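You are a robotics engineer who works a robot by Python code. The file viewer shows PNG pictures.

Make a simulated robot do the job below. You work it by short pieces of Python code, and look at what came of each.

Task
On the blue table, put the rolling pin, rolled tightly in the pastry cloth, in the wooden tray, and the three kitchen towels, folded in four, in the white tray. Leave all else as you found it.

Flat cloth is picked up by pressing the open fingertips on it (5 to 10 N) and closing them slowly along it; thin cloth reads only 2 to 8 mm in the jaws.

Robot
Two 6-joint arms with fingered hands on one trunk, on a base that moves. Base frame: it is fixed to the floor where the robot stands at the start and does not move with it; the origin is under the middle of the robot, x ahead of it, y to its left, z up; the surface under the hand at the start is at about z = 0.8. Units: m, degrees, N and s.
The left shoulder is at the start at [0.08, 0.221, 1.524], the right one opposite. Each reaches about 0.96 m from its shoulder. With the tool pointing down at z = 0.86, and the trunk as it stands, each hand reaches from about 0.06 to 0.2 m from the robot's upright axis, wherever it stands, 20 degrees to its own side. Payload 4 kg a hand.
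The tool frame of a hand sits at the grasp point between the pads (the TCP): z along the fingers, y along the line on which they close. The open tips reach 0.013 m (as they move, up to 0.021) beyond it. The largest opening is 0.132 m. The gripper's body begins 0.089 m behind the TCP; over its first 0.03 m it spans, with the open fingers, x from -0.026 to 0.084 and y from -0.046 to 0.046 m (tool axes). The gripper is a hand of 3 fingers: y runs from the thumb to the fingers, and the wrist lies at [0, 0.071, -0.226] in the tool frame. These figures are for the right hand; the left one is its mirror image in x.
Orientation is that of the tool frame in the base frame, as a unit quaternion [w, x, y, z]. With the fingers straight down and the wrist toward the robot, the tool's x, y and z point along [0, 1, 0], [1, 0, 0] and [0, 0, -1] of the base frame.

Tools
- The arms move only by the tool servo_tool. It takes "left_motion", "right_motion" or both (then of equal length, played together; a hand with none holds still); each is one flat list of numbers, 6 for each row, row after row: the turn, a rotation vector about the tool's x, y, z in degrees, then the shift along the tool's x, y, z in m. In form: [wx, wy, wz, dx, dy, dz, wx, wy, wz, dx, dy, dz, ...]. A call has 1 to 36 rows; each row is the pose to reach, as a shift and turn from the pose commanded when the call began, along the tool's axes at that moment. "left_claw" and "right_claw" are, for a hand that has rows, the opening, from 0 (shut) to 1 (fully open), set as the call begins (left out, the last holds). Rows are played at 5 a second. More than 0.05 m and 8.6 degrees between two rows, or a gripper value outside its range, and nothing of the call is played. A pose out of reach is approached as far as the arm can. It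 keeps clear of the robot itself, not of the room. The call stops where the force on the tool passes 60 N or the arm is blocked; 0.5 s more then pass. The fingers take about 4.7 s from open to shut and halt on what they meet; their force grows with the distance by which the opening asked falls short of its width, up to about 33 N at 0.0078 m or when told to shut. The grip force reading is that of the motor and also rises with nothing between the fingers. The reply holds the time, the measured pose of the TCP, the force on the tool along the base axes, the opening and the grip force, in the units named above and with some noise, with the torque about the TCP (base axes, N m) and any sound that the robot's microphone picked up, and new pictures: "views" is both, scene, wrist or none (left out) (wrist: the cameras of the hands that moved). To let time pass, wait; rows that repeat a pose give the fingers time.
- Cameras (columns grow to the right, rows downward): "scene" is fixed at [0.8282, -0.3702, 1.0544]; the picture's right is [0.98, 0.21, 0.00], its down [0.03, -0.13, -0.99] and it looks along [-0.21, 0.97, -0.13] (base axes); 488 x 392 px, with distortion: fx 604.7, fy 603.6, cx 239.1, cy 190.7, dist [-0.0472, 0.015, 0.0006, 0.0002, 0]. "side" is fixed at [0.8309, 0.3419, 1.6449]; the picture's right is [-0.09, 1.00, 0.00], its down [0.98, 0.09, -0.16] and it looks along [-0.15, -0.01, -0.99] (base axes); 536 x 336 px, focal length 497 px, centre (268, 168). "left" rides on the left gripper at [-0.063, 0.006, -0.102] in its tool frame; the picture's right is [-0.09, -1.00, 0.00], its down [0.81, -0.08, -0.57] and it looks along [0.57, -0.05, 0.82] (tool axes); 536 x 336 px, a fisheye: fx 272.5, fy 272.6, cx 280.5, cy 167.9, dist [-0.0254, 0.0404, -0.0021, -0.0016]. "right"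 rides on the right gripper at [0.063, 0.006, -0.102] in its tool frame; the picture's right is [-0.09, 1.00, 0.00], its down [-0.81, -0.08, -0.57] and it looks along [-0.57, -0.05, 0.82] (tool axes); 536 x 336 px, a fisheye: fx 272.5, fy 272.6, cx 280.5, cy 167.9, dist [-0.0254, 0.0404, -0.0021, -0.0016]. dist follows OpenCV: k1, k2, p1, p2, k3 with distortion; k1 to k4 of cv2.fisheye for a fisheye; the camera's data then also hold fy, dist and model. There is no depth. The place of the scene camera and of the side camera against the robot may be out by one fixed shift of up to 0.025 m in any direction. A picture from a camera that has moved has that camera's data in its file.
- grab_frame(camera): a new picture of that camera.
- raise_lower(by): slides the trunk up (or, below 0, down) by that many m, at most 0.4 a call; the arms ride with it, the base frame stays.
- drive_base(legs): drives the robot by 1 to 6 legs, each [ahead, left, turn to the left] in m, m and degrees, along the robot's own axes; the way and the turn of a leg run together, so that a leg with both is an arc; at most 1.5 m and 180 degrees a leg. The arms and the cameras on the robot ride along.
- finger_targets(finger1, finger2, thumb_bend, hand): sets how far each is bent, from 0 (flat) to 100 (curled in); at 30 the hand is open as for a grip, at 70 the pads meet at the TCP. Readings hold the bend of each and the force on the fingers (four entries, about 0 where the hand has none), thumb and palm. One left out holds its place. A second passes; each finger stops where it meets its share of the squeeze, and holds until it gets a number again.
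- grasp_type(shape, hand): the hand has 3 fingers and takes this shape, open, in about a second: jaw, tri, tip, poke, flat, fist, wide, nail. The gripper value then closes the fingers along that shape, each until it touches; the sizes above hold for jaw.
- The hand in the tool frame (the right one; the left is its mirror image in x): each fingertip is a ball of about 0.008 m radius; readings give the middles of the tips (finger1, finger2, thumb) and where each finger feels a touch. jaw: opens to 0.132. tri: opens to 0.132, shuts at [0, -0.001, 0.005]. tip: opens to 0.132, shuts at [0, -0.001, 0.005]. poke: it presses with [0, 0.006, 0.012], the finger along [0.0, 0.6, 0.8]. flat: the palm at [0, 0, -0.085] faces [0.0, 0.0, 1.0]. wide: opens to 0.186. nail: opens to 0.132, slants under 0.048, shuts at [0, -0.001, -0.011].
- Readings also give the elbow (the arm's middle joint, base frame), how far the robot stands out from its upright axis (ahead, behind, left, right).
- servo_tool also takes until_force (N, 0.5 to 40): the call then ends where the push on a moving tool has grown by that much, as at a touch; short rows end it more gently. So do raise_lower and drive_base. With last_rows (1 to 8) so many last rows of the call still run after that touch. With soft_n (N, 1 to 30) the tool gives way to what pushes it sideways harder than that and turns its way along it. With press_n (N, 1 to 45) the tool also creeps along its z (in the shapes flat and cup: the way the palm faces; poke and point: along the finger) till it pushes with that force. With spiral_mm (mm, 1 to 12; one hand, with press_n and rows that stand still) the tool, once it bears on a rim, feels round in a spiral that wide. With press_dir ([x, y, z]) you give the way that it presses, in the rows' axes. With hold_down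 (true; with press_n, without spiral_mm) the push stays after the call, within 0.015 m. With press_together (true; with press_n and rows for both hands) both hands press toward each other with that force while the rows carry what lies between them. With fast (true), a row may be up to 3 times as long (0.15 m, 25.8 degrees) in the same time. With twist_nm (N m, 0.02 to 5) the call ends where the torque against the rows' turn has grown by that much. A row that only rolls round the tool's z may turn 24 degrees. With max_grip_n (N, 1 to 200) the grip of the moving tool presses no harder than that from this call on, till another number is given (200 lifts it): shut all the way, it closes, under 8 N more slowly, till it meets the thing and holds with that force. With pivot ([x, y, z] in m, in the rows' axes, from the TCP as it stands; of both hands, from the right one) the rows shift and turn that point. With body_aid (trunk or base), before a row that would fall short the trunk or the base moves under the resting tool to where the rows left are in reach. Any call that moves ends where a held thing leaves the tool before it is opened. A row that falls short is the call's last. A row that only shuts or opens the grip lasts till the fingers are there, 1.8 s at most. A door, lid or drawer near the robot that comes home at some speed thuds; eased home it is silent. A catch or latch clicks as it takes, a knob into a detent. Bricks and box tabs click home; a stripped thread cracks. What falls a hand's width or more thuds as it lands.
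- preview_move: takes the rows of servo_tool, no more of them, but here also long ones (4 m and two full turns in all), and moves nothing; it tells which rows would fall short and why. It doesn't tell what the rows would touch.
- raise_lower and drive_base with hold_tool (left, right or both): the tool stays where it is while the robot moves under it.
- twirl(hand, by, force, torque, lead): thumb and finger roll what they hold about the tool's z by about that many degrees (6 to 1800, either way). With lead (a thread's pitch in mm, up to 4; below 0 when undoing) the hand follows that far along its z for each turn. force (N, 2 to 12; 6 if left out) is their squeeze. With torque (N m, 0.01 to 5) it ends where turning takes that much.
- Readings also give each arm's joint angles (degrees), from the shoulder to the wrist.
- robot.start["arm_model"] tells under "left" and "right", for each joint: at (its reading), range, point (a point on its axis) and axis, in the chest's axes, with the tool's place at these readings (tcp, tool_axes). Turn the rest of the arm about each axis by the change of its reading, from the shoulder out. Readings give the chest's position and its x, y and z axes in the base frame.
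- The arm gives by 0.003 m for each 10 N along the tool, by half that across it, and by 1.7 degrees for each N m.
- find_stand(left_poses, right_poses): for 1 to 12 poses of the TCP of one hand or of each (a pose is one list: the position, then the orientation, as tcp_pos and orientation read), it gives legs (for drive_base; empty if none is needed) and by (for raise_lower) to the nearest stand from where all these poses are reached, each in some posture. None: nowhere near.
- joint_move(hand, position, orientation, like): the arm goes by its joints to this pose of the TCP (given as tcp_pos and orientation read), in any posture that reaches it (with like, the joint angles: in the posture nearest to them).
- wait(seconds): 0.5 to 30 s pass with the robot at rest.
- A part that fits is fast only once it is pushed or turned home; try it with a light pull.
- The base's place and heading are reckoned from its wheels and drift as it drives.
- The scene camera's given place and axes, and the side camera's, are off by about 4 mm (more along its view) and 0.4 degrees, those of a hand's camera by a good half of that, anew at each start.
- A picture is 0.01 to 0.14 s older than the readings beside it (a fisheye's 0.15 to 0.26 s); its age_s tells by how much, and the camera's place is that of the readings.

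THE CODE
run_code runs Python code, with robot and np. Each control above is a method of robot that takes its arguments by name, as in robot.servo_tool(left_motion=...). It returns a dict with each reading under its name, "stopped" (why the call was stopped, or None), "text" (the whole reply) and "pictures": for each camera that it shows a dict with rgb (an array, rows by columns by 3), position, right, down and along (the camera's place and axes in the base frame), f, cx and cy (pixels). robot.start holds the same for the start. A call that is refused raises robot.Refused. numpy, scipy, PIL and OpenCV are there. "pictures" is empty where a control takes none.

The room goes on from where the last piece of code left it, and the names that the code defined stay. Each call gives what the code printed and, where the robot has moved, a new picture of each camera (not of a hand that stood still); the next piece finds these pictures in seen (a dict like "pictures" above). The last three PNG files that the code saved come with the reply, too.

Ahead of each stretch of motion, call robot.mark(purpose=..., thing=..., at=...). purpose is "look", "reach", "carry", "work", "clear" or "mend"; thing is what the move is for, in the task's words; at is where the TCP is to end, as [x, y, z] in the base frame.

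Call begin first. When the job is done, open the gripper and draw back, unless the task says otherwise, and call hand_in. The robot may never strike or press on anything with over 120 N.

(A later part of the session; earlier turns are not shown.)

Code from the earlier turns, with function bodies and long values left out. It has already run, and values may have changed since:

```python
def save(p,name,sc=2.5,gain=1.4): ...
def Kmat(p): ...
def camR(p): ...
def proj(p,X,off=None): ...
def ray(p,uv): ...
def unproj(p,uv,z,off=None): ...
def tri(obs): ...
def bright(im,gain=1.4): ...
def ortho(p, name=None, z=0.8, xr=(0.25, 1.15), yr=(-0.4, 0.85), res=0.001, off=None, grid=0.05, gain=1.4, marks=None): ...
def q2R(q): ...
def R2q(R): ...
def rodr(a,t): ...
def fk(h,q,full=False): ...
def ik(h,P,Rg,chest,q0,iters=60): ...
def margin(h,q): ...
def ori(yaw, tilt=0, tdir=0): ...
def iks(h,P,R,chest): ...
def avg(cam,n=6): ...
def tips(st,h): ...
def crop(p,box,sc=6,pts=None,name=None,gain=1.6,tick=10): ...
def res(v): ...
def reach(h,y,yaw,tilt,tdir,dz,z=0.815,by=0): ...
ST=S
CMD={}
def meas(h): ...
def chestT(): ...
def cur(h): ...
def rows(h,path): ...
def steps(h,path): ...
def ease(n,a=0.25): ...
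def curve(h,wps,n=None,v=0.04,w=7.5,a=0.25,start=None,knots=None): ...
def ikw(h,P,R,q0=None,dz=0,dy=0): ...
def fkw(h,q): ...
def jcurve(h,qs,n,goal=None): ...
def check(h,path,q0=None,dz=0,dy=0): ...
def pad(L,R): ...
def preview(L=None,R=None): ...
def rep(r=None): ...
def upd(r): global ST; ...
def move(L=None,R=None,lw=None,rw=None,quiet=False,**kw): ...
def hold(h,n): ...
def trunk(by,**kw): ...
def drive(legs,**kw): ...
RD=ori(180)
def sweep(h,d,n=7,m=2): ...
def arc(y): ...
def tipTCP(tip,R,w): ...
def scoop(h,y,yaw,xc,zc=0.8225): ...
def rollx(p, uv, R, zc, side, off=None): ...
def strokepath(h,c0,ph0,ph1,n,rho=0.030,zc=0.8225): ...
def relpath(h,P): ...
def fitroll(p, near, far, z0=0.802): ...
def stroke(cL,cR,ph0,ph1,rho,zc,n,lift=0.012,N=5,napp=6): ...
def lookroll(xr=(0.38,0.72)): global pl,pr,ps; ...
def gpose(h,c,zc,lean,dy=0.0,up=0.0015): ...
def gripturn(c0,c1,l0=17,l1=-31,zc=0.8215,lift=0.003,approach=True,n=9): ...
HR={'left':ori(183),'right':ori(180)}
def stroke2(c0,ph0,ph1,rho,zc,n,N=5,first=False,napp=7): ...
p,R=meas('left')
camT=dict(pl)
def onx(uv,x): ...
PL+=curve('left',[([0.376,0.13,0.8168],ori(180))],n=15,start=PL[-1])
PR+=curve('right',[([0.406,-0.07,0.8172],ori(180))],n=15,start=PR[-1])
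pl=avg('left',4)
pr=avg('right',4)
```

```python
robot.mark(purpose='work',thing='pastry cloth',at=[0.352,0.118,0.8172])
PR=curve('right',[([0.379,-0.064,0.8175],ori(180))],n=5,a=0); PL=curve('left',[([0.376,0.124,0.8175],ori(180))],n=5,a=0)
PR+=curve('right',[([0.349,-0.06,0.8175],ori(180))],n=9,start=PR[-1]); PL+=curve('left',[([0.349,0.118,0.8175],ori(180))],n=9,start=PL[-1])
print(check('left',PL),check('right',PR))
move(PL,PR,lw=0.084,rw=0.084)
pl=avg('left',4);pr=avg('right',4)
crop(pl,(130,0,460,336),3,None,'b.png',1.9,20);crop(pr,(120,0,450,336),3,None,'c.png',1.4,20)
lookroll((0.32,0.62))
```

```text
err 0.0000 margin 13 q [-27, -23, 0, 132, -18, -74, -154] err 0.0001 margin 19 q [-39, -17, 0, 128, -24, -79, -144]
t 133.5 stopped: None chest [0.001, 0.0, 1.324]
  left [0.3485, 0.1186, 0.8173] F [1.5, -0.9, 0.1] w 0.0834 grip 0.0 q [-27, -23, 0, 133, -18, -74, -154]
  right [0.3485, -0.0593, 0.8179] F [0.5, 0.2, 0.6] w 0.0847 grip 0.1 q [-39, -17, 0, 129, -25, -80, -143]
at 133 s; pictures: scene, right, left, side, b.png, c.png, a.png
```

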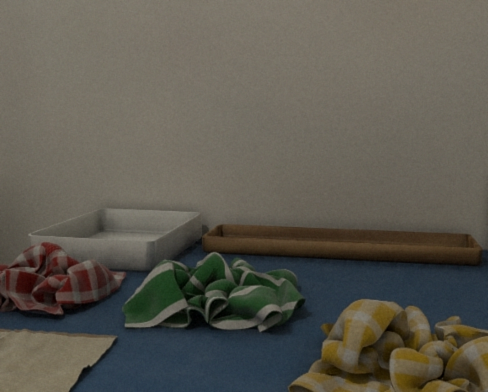

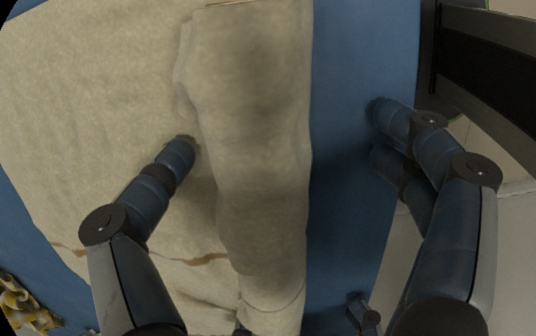

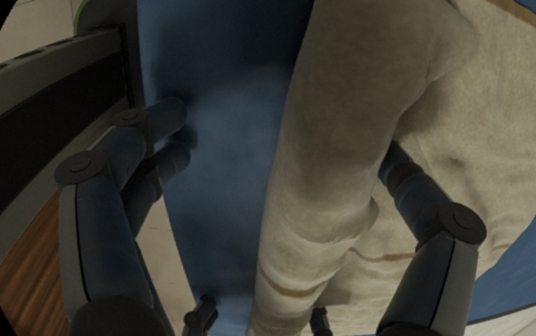

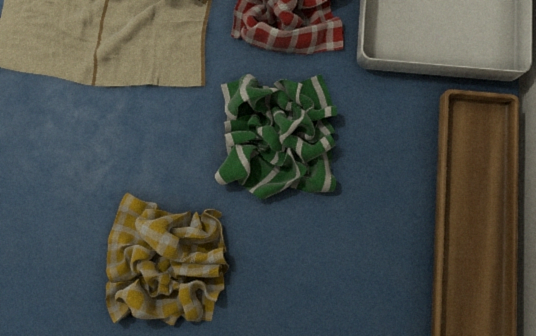

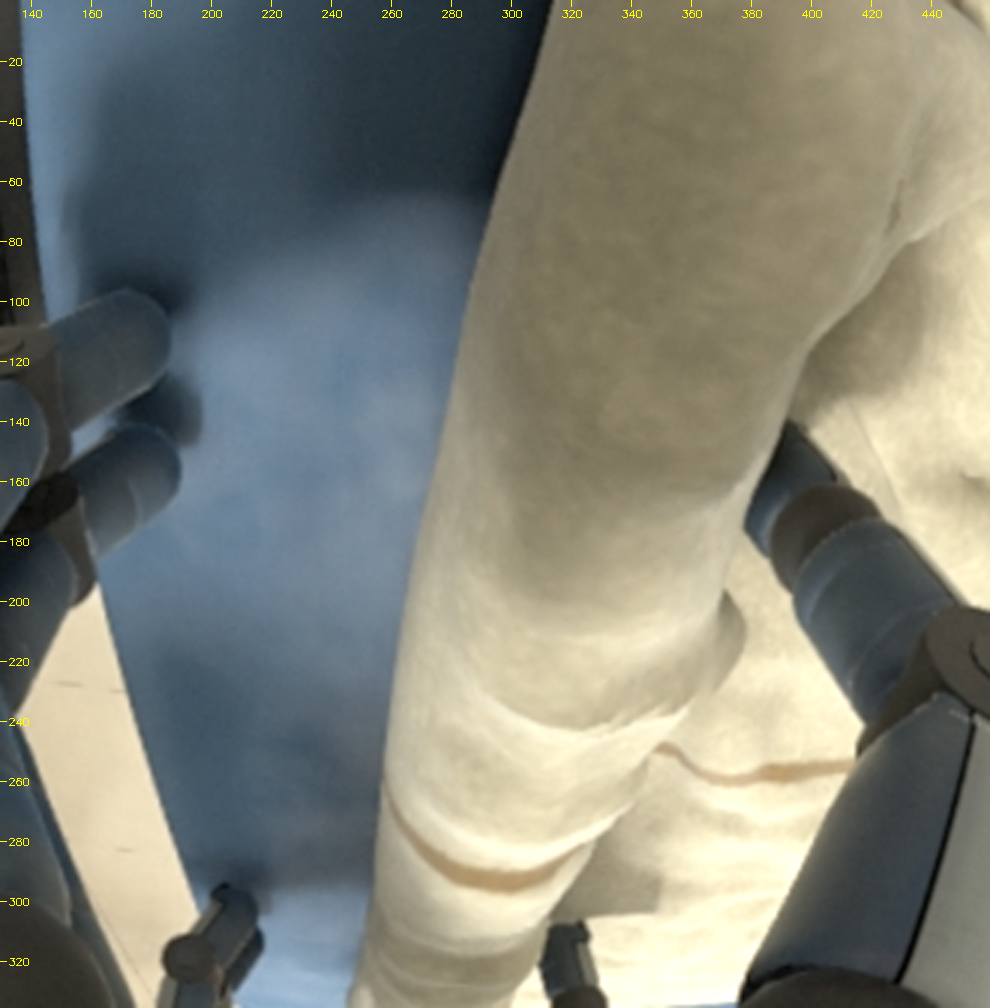

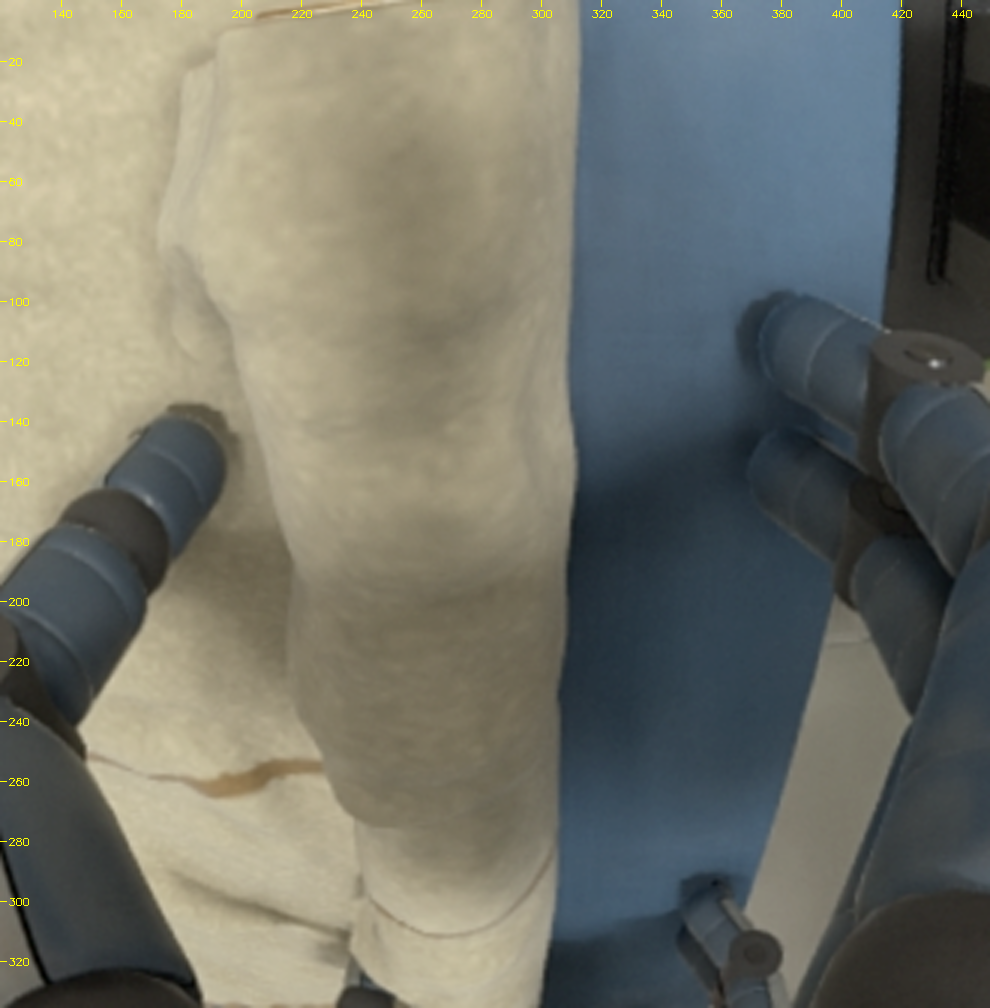

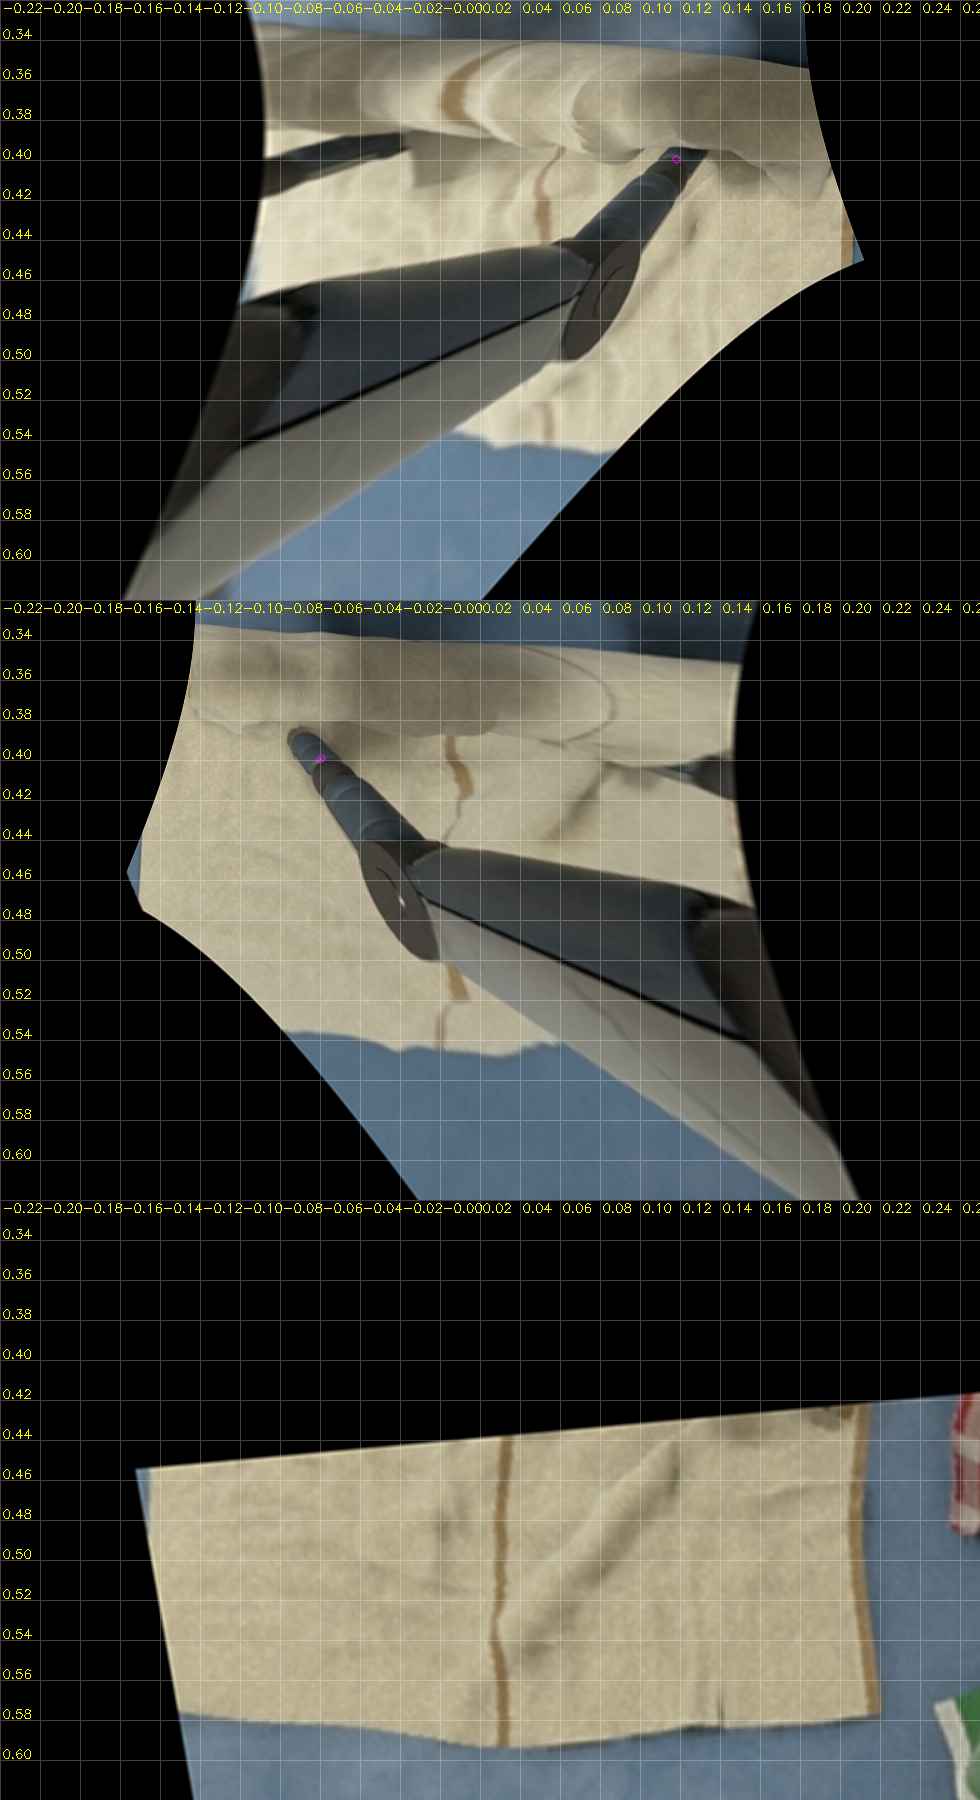

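```python
CMD.clear()
RF=ori(177,56,-3); FY={'left':0.122,'right':-0.07}; cc={'left':0.369,'right':0.357}
def leanpath(h,dx=0):
    p0,R0=cur(h)
    return curve(h,[(p0+[0.008,0,0.004],R0),(p0+[0.012,0,0.045],R0),([cc[h]+0.012+dx,FY[h],0.89],ori(178,28,-2)),([cc[h]+0.004+dx,FY[h],0.872],RF)],n=16)
for dx in (0,0.12):
    PL=leanpath('left',dx);PR=leanpath('right',dx)
    print(dx,steps('left',PL),check('left',PL),check('right',PR)); print(preview(PL,PR))
```

```text
0 (np.float64(0.02431161707011421), np.float64(4.999102806696345)) err 0.0001 margin 6 q [-51, -42, 0, 125, -104, -50, -75] err 0.0000 margin 9 q [-70, -32, 0, 121, -97, -74, -87]
every row is in reach
left fingertips at the last pose, as now bent (base frame): [[0.35, 0.135, 0.828], [0.349, 0.111, 0.828], [0.405, 0.12, 0.912]]
right fingertips at the last pose, as now bent (base frame): [[0.338, -0.081, 0.827], [0.339, -0.057, 0.828], [0.393, -0.072, 0.912]]
0.12 (np.float64(0.03553809841109672), np.float64(4.999102806696345)) err 0.0001 margin 9 q [-24, -27, 0, 117, -104, -22, -78] err 0.0001 margin 13 q [-43, -21, 0, 114, -96, -46, -88]
every row is in reach
left fingertips at the last pose, as now bent (base frame): [[0.47, 0.136, 0.828], [0.469, 0.112, 0.828], [0.525, 0.121, 0.913]]
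right fingertips at the last pose, as now bent (base frame): [[0.458, -0.081, 0.827], [0.459, -0.057, 0.828], [0.513, -0.071, 0.912]]
at 133 s; pictures: scene, side
```

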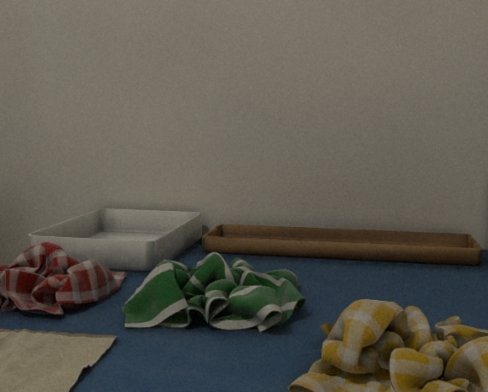

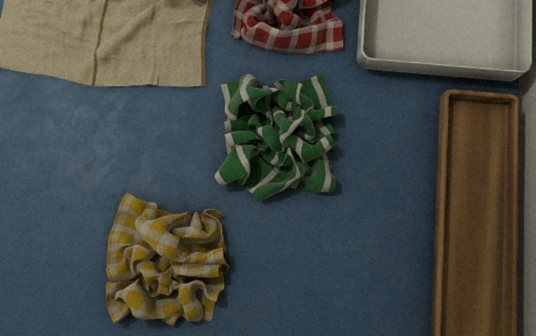

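```python
robot.mark(purpose='reach',thing='rolling pin in the pastry cloth',at=[0.373,0.122,0.861])
P={h:curve(h,[(cur(h)[0]+[0.012,0,0.003],cur(h)[1]),(cur(h)[0]+[0.015,0,0.04],cur(h)[1])],n=5,a=0) for h in FY}
move(P['left'],P['right'],quiet=True)
P={h:curve(h,[([cc[h]+0.008,FY[h],0.892],ori(178,26,-2)),([cc[h]+0.004,FY[h],0.876],RF)],n=16) for h in FY}
move(P['left'],P['right'],lw=0.005,rw=0.005,max_grip_n=200)
P={h:curve(h,[([cc[h]+0.004,FY[h],0.852],RF)],n=6,a=0) for h in FY}
r=move(P['left'],P['right'],until_force=3)
for h in FY: print(tips(ST,h).round(4).tolist(),ST[h+'_finger forces'])
pl=avg('left',3);pr=avg('right',3)
save(pl,'a.png',2,1.6);save(pr,'b.png',2,1.4)
```

```text
t 139.4 stopped: None chest [0.0, 0.0, 1.324]
  left [0.3727, 0.1223, 0.8763] F [3.0, -1.2, 0.5] w 0.0046 grip 0.0 q [-53, -42, 0, 126, -103, -52, -76]
  right [0.3617, -0.0703, 0.8761] F [-2.1, 1.3, 0.8] w 0.004 grip 0.1 q [-71, -33, 0, 122, -96, -74, -87]
t 141.2 stopped: stopped in row 6 (right hand): the force on the tool changed by as much as was asked; the commanded pose now lies on the row's line, as far along as the tool got chest [0.0, 0.0, 1.324]
  left [0.3736, 0.1218, 0.8581] F [3.0, -1.7, 0.6] w 0.0046 grip 0.1 q [-53, -42, 0, 122, -105, -52, -73]
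  right [0.3617, -0.0699, 0.8587] F [-2.0, 0.9, 3.1] w 0.0044 grip 0.0 q [-71, -32, 0, 119, -97, -74, -84]
[[0.3725, 0.1336, 0.8467], [0.3716, 0.1097, 0.847], [0.3831, 0.1213, 0.8651]] [0.1, 0.1, 0.0, 0.0, 0.0, 0.1]
[[0.3599, -0.0807, 0.8484], [0.3611, -0.0574, 0.8469], [0.3717, -0.0702, 0.8668]] [0.0, 0.0, 0.1, 0.0, 0.1, 0.0]
at 141 s; pictures: scene, right, left, side, a.png, b.png
```

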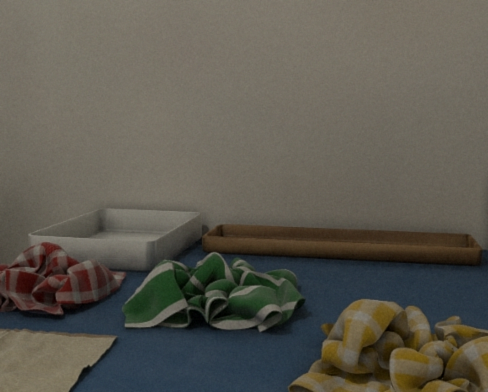

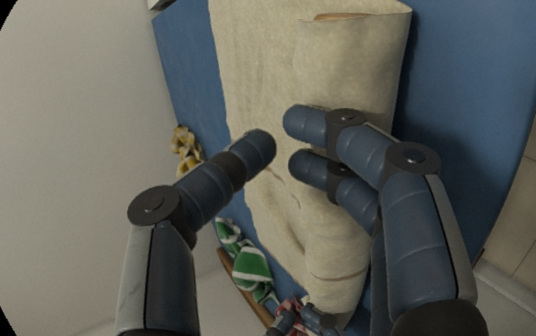

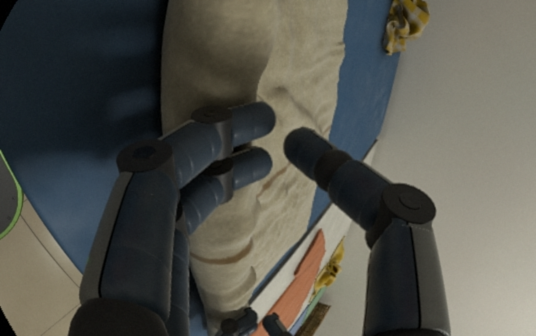

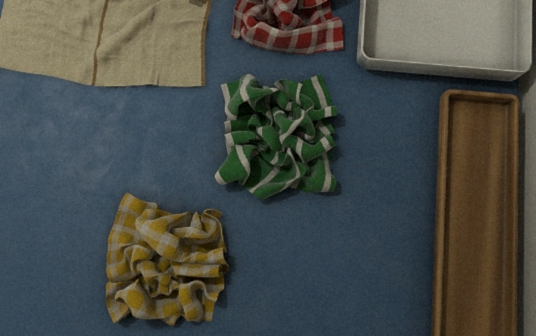

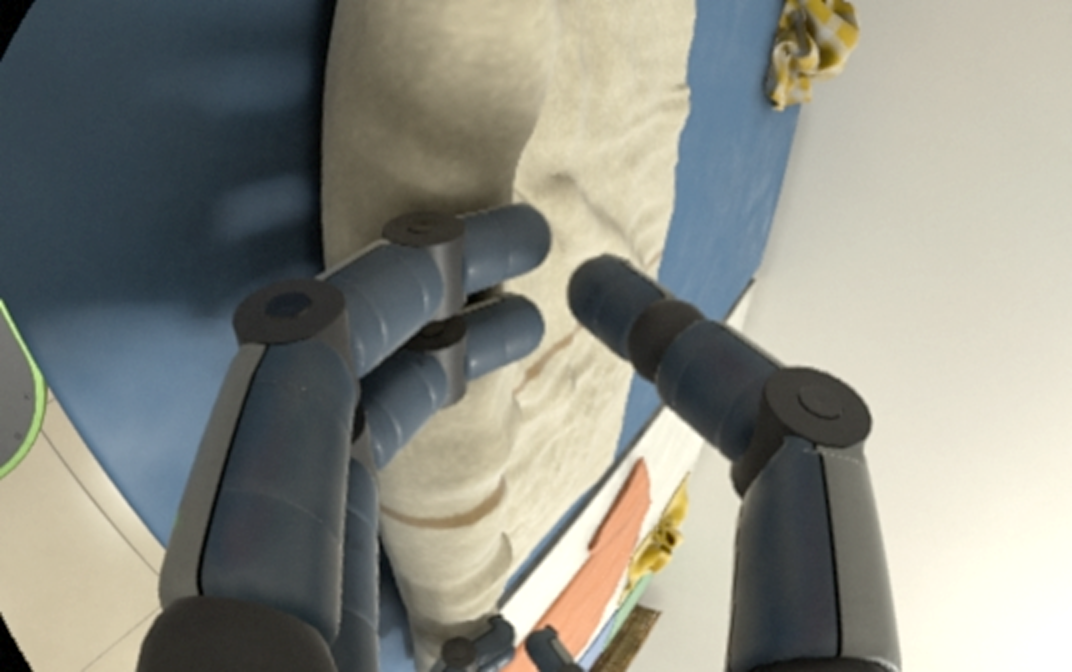

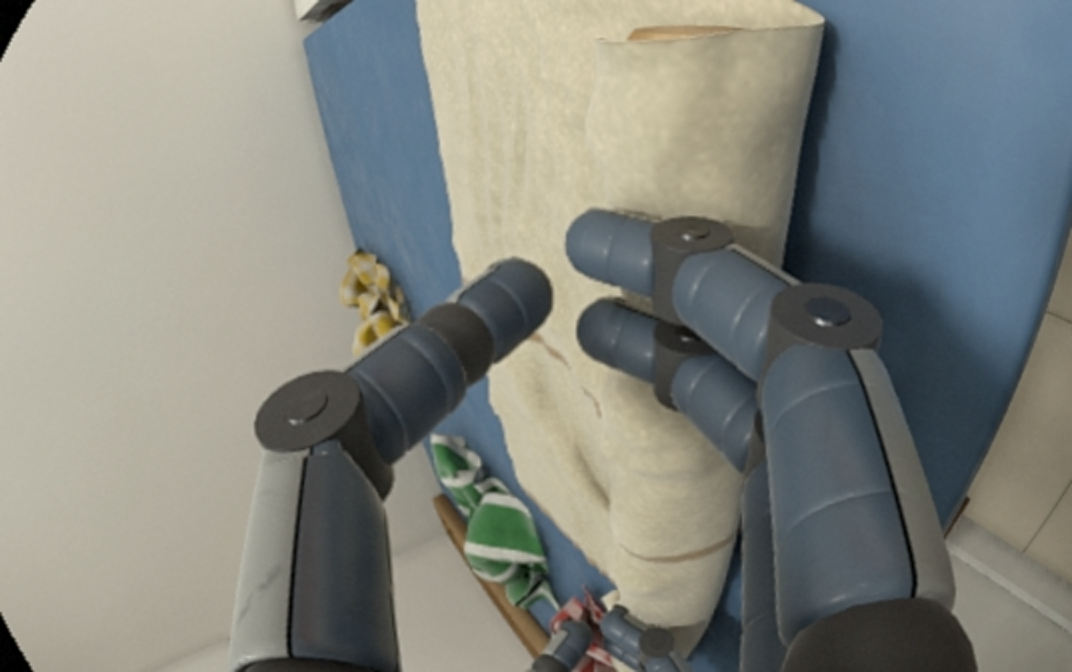

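```python
print(rollx(pl,[(166,10),(162,70),(163,120),(192,260),(202,300)],0.02,0.821,-1).round(4))
print(rollx(pl,[(273,40),(260,80)],0.02,0.821,1).round(4))
print(rollx(pr,[(410,20),(400,80),(393,120),(368,270),(360,305)],0.02,0.821,-1).round(4))
print(rollx(pr,[(299,25),(294,70),(308,270)],0.02,0.821,1).round(4), rollx(pr,[(314,19)],0.019,0.821,1).round(4))
```

```text
[[ 0.3713  0.1834]
 [ 0.367   0.1608]
 [ 0.3639  0.1403]
 [ 0.3603  0.045 ]
 [ 0.3563 -0.0093]]
[[0.3813 0.161 ]
 [0.3727 0.1391]]
[[ 0.3474 -0.1252]
 [ 0.352  -0.1016]
 [ 0.3548 -0.0837]
 [ 0.3583  0.023 ]
 [ 0.3589  0.0744]]
[[ 0.3569 -0.1216]
 [ 0.3645 -0.0951]
 [ 0.3699  0.0985]] [[ 0.348  -0.1246]]
at 141 s; pictures: none, as the robot has not moved
```

```python
robot.mark(purpose='work',thing='rolling pin in the pastry cloth',at=[0.465,0.117,0.86])
DIR=np.array([np.cos(np.radians(-3)),np.sin(np.radians(-3)),0])
def flatstroke(L=0.09,n=12,pre=2,dz={'left':0,'right':0},N=4):
    P={}
    for h in FY:
        p,R=cur(h); p=p+[0,0,dz[h]]
        P[h]=[(p,R)]*pre+[(p+DIR*L*t+[0,0,np.interp(t,[0,.38,1],[0,0.0025,0.0])],R) for t in ease(n,0.15)]
    print([check(h,P[h]) for h in P])
    return move(P['left'],P['right'],press_n=N,press_dir=[float(v) for v in RF.T@[0,0,-1]])
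flatstroke(dz={'left':-0.0015,'right':-0.0005},pre=3)
pl=avg('left',3);pr=avg('right',3)
save(pl,'b.png',2,1.6);save(pr,'c.png',2,1.4)
lookroll((0.34,0.62))
```

```text
['err 0.0001 margin 25 q [-30, -30, 0, 117, -109, -29, -72]', 'err 0.0000 margin 29 q [-47, -25, 0, 114, -98, -50, -84]']
t 144.8 stopped: None chest [0.0, 0.0, 1.324]
  left [0.4625, 0.1174, 0.8624] F [2.7, -2.0, 1.1] w 0.0049 grip 0.0 q [-31, -31, 0, 118, -107, -29, -74]
  right [0.4515, -0.0748, 0.8625] F [-2.3, 1.0, 1.3] w 0.0046 grip 0.0 q [-47, -26, 0, 116, -98, -50, -85]
at 145 s; pictures: scene, right, left, side, b.png, c.png, a.png
```

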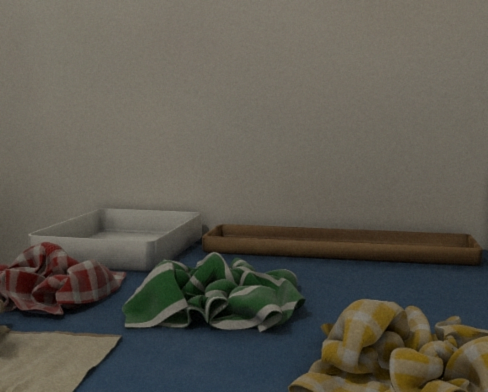

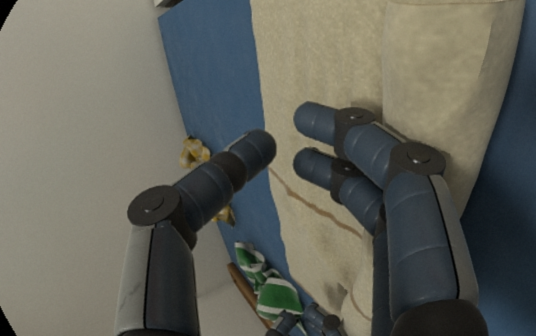

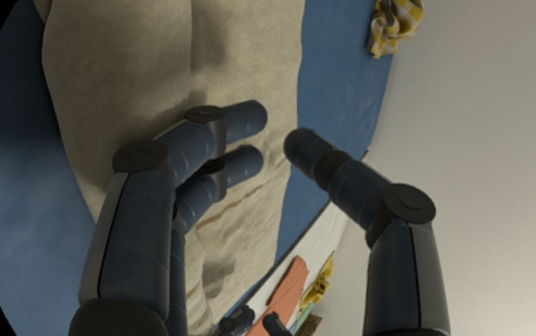

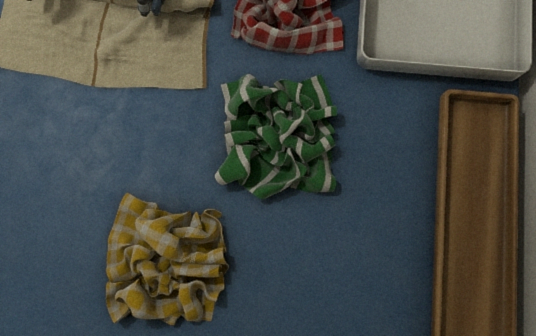

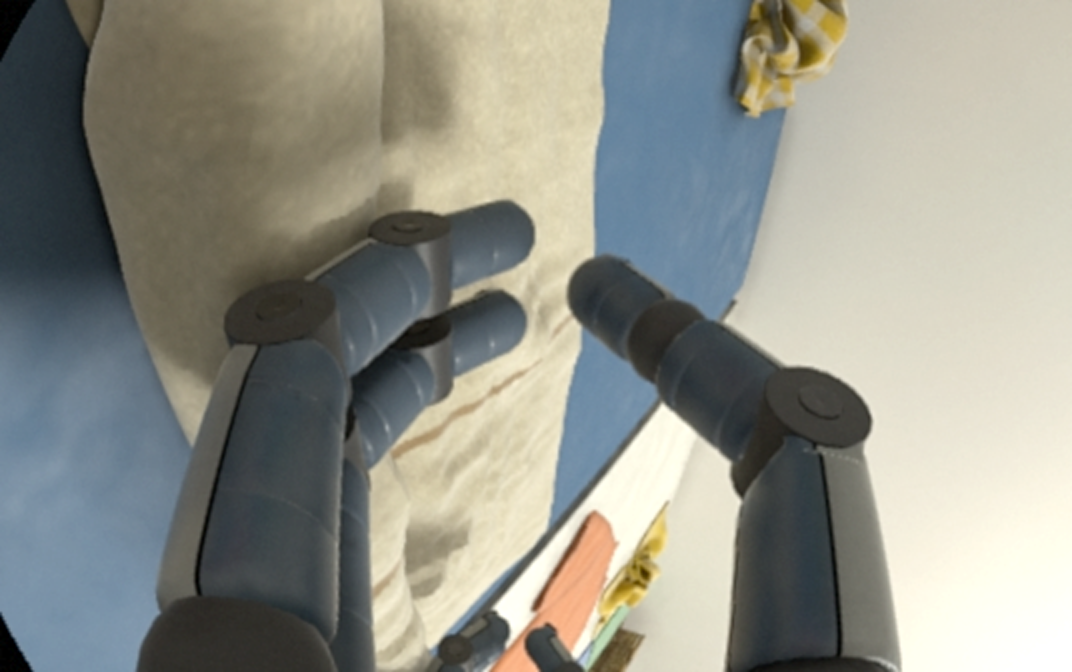

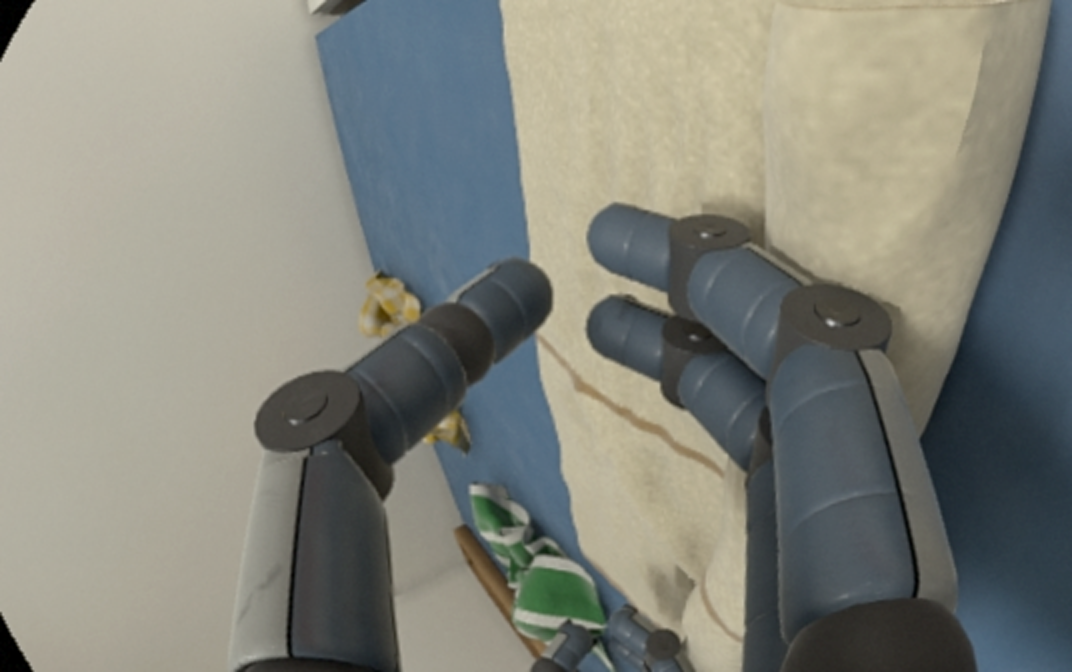

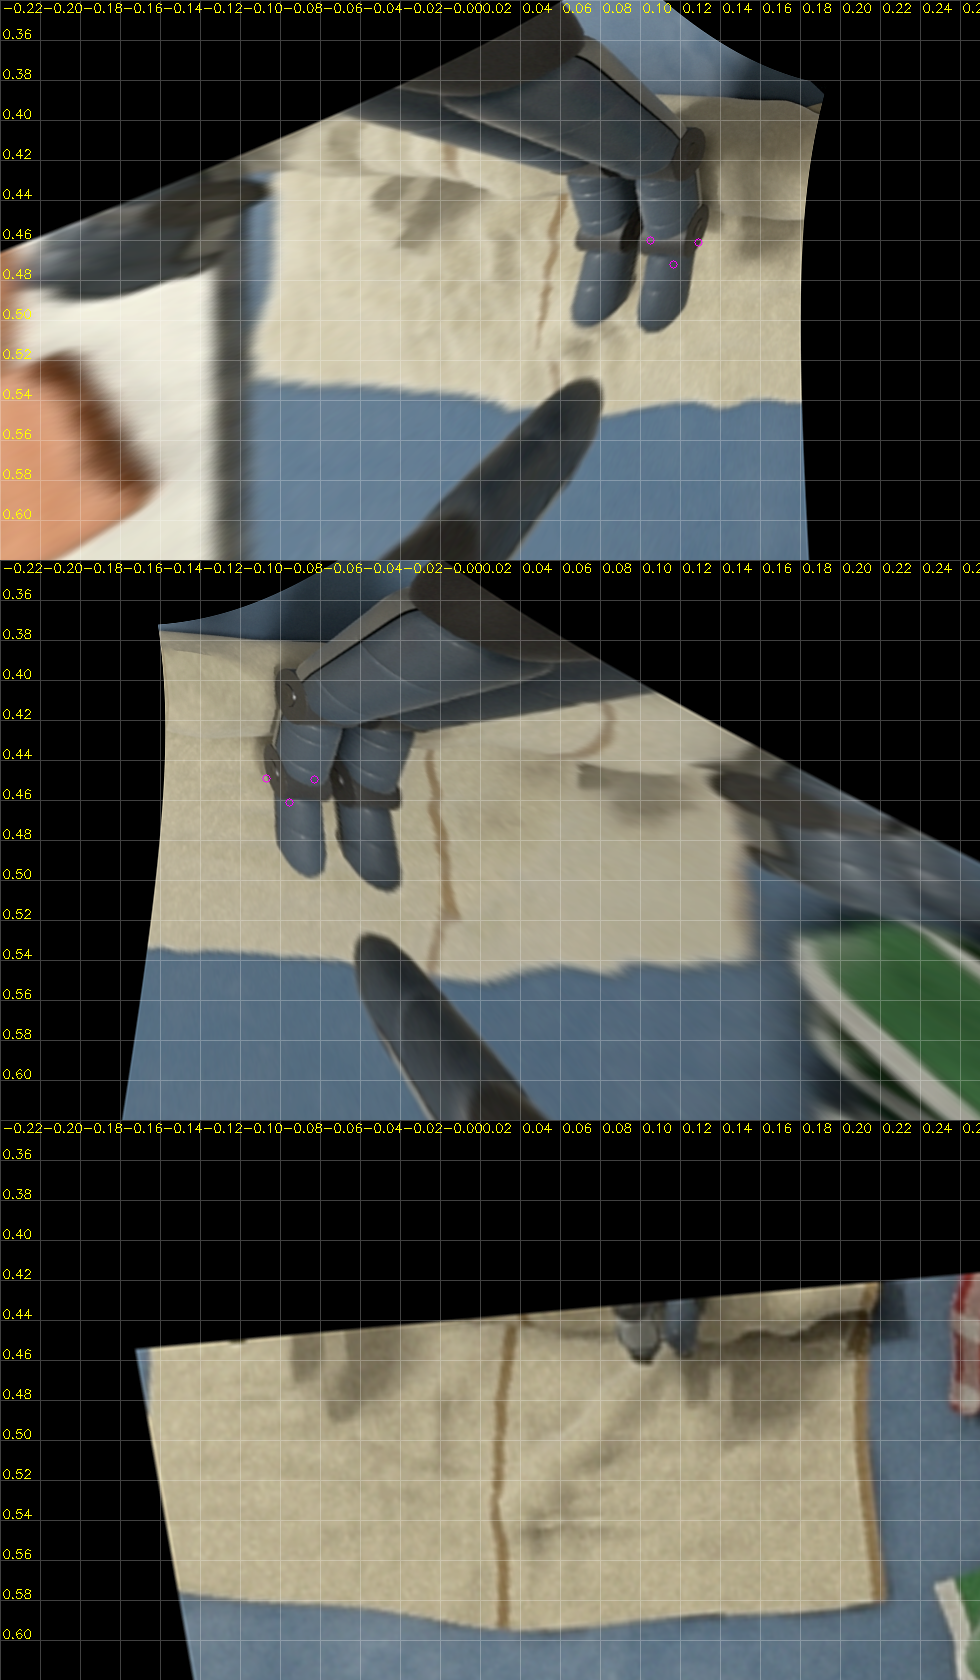

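```python
def backandstroke(c,zc=0.858,L=0.096):
    P={}
    for h in FY:
        p,R=cur(h); e=np.array([c[h]+0.006,p[1]+0.002,zc])
        P[h]=curve(h,[([p[0]-0.004,p[1],0.876],RF),([e[0]+0.006,e[1],0.874],RF),(e,RF)],n=7)
    r=move(P['left'],P['right'],quiet=True); print('touch',r['left_contact_force'],r['right_contact_force'],r['left_tcp_pos'],r['right_tcp_pos'])
    return flatstroke(L=L,n=12,pre=2)
robot.mark(purpose='work',thing='rolling pin in the pastry cloth',at=[0.513,0.114,0.862])
backandstroke({'left':0.411,'right':0.400})
lookroll((0.38,0.62))
```

```text
touch [2.9, -1.6, 3.2] [-1.4, 1.3, 4.3] [0.4176, 0.1196, 0.8588] [0.4056, -0.0733, 0.8588]
['err 0.0000 margin 27 q [-24, -23, 0, 113, -107, -22, -74]', 'err 0.0001 margin 31 q [-38, -19, 0, 110, -98, -41, -85]']
t 150.1 stopped: None chest [0.001, 0.0, 1.324]
  left [0.5137, 0.114, 0.8428] F [2.9, -1.5, -0.1] w 0.0055 grip 0.1 q [-24, -23, 0, 110, -113, -23, -68]
  right [0.5026, -0.0777, 0.8523] F [-2.2, 1.3, 1.2] w 0.0038 grip 0.0 q [-38, -20, 0, 110, -100, -42, -82]
at 150 s; pictures: scene, right, left, side, a.png
```

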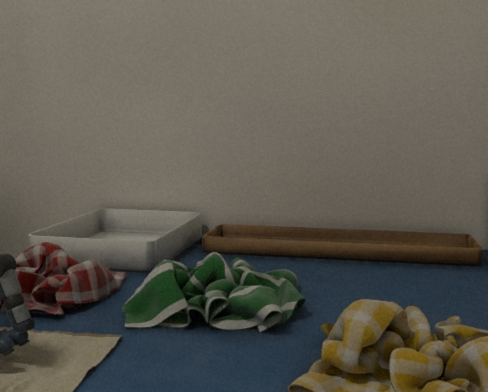

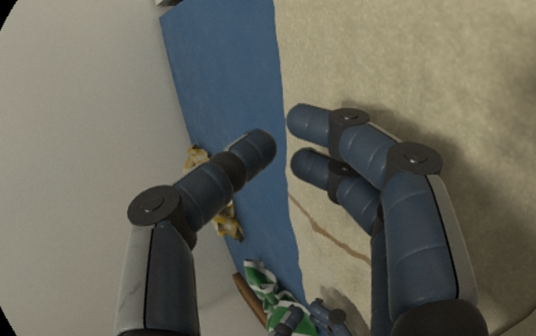

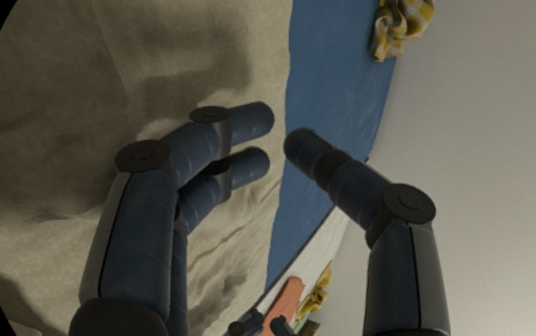

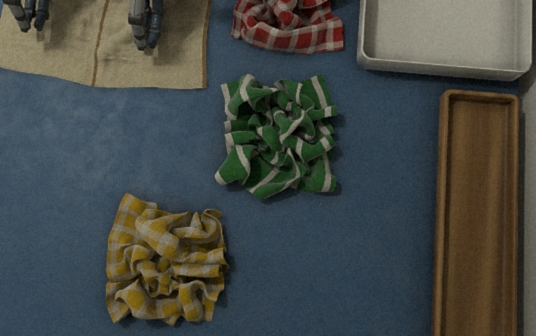

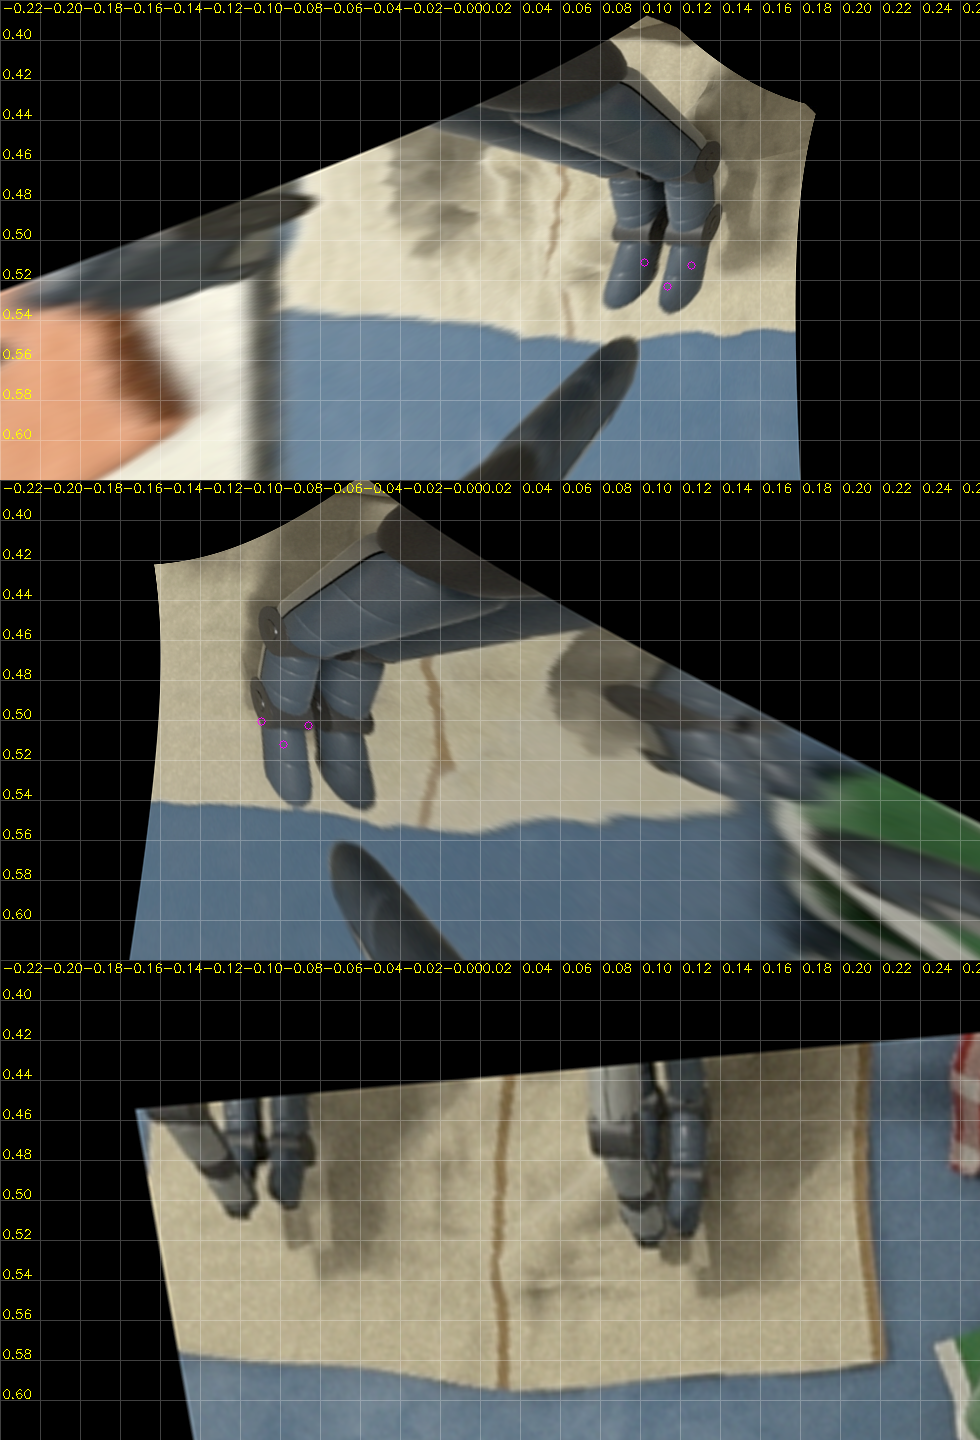

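```python
robot.mark(purpose='mend',thing='rolling pin in the pastry cloth',at=[0.39,0.122,0.885])
P={}
for h in FY:
    p,R=cur(h); P[h]=curve(h,[([p[0]-0.003,p[1],0.882],RF),([0.395,FY[h],0.892],ori(177,45,-3))],n=8)
print([check(h,P[h]) for h in P])
move(P['left'],P['right'])
pl=avg('left',3);pr=avg('right',3)
save(pl,'b.png',2,1.6);save(pr,'c.png',2,1.4)
lookroll((0.28,0.50))
```

```text
['err 0.0001 margin 13 q [-39, -39, 0, 134, -74, -37, -106]', 'err 0.0000 margin 18 q [-56, -29, 0, 129, -78, -61, -105]']
t 152.2 stopped: None chest [0.0, 0.0, 1.324]
  left [0.3951, 0.1223, 0.8927] F [3.2, -1.3, -0.5] w 0.0055 grip 0.1 q [-40, -39, 0, 134, -75, -39, -106]
  right [0.394, -0.0699, 0.8927] F [-1.6, 0.6, 0.6] w 0.0036 grip 0.0 q [-57, -29, 0, 130, -78, -62, -105]
at 152 s; pictures: scene, right, left, side, b.png, c.png, a.png
```

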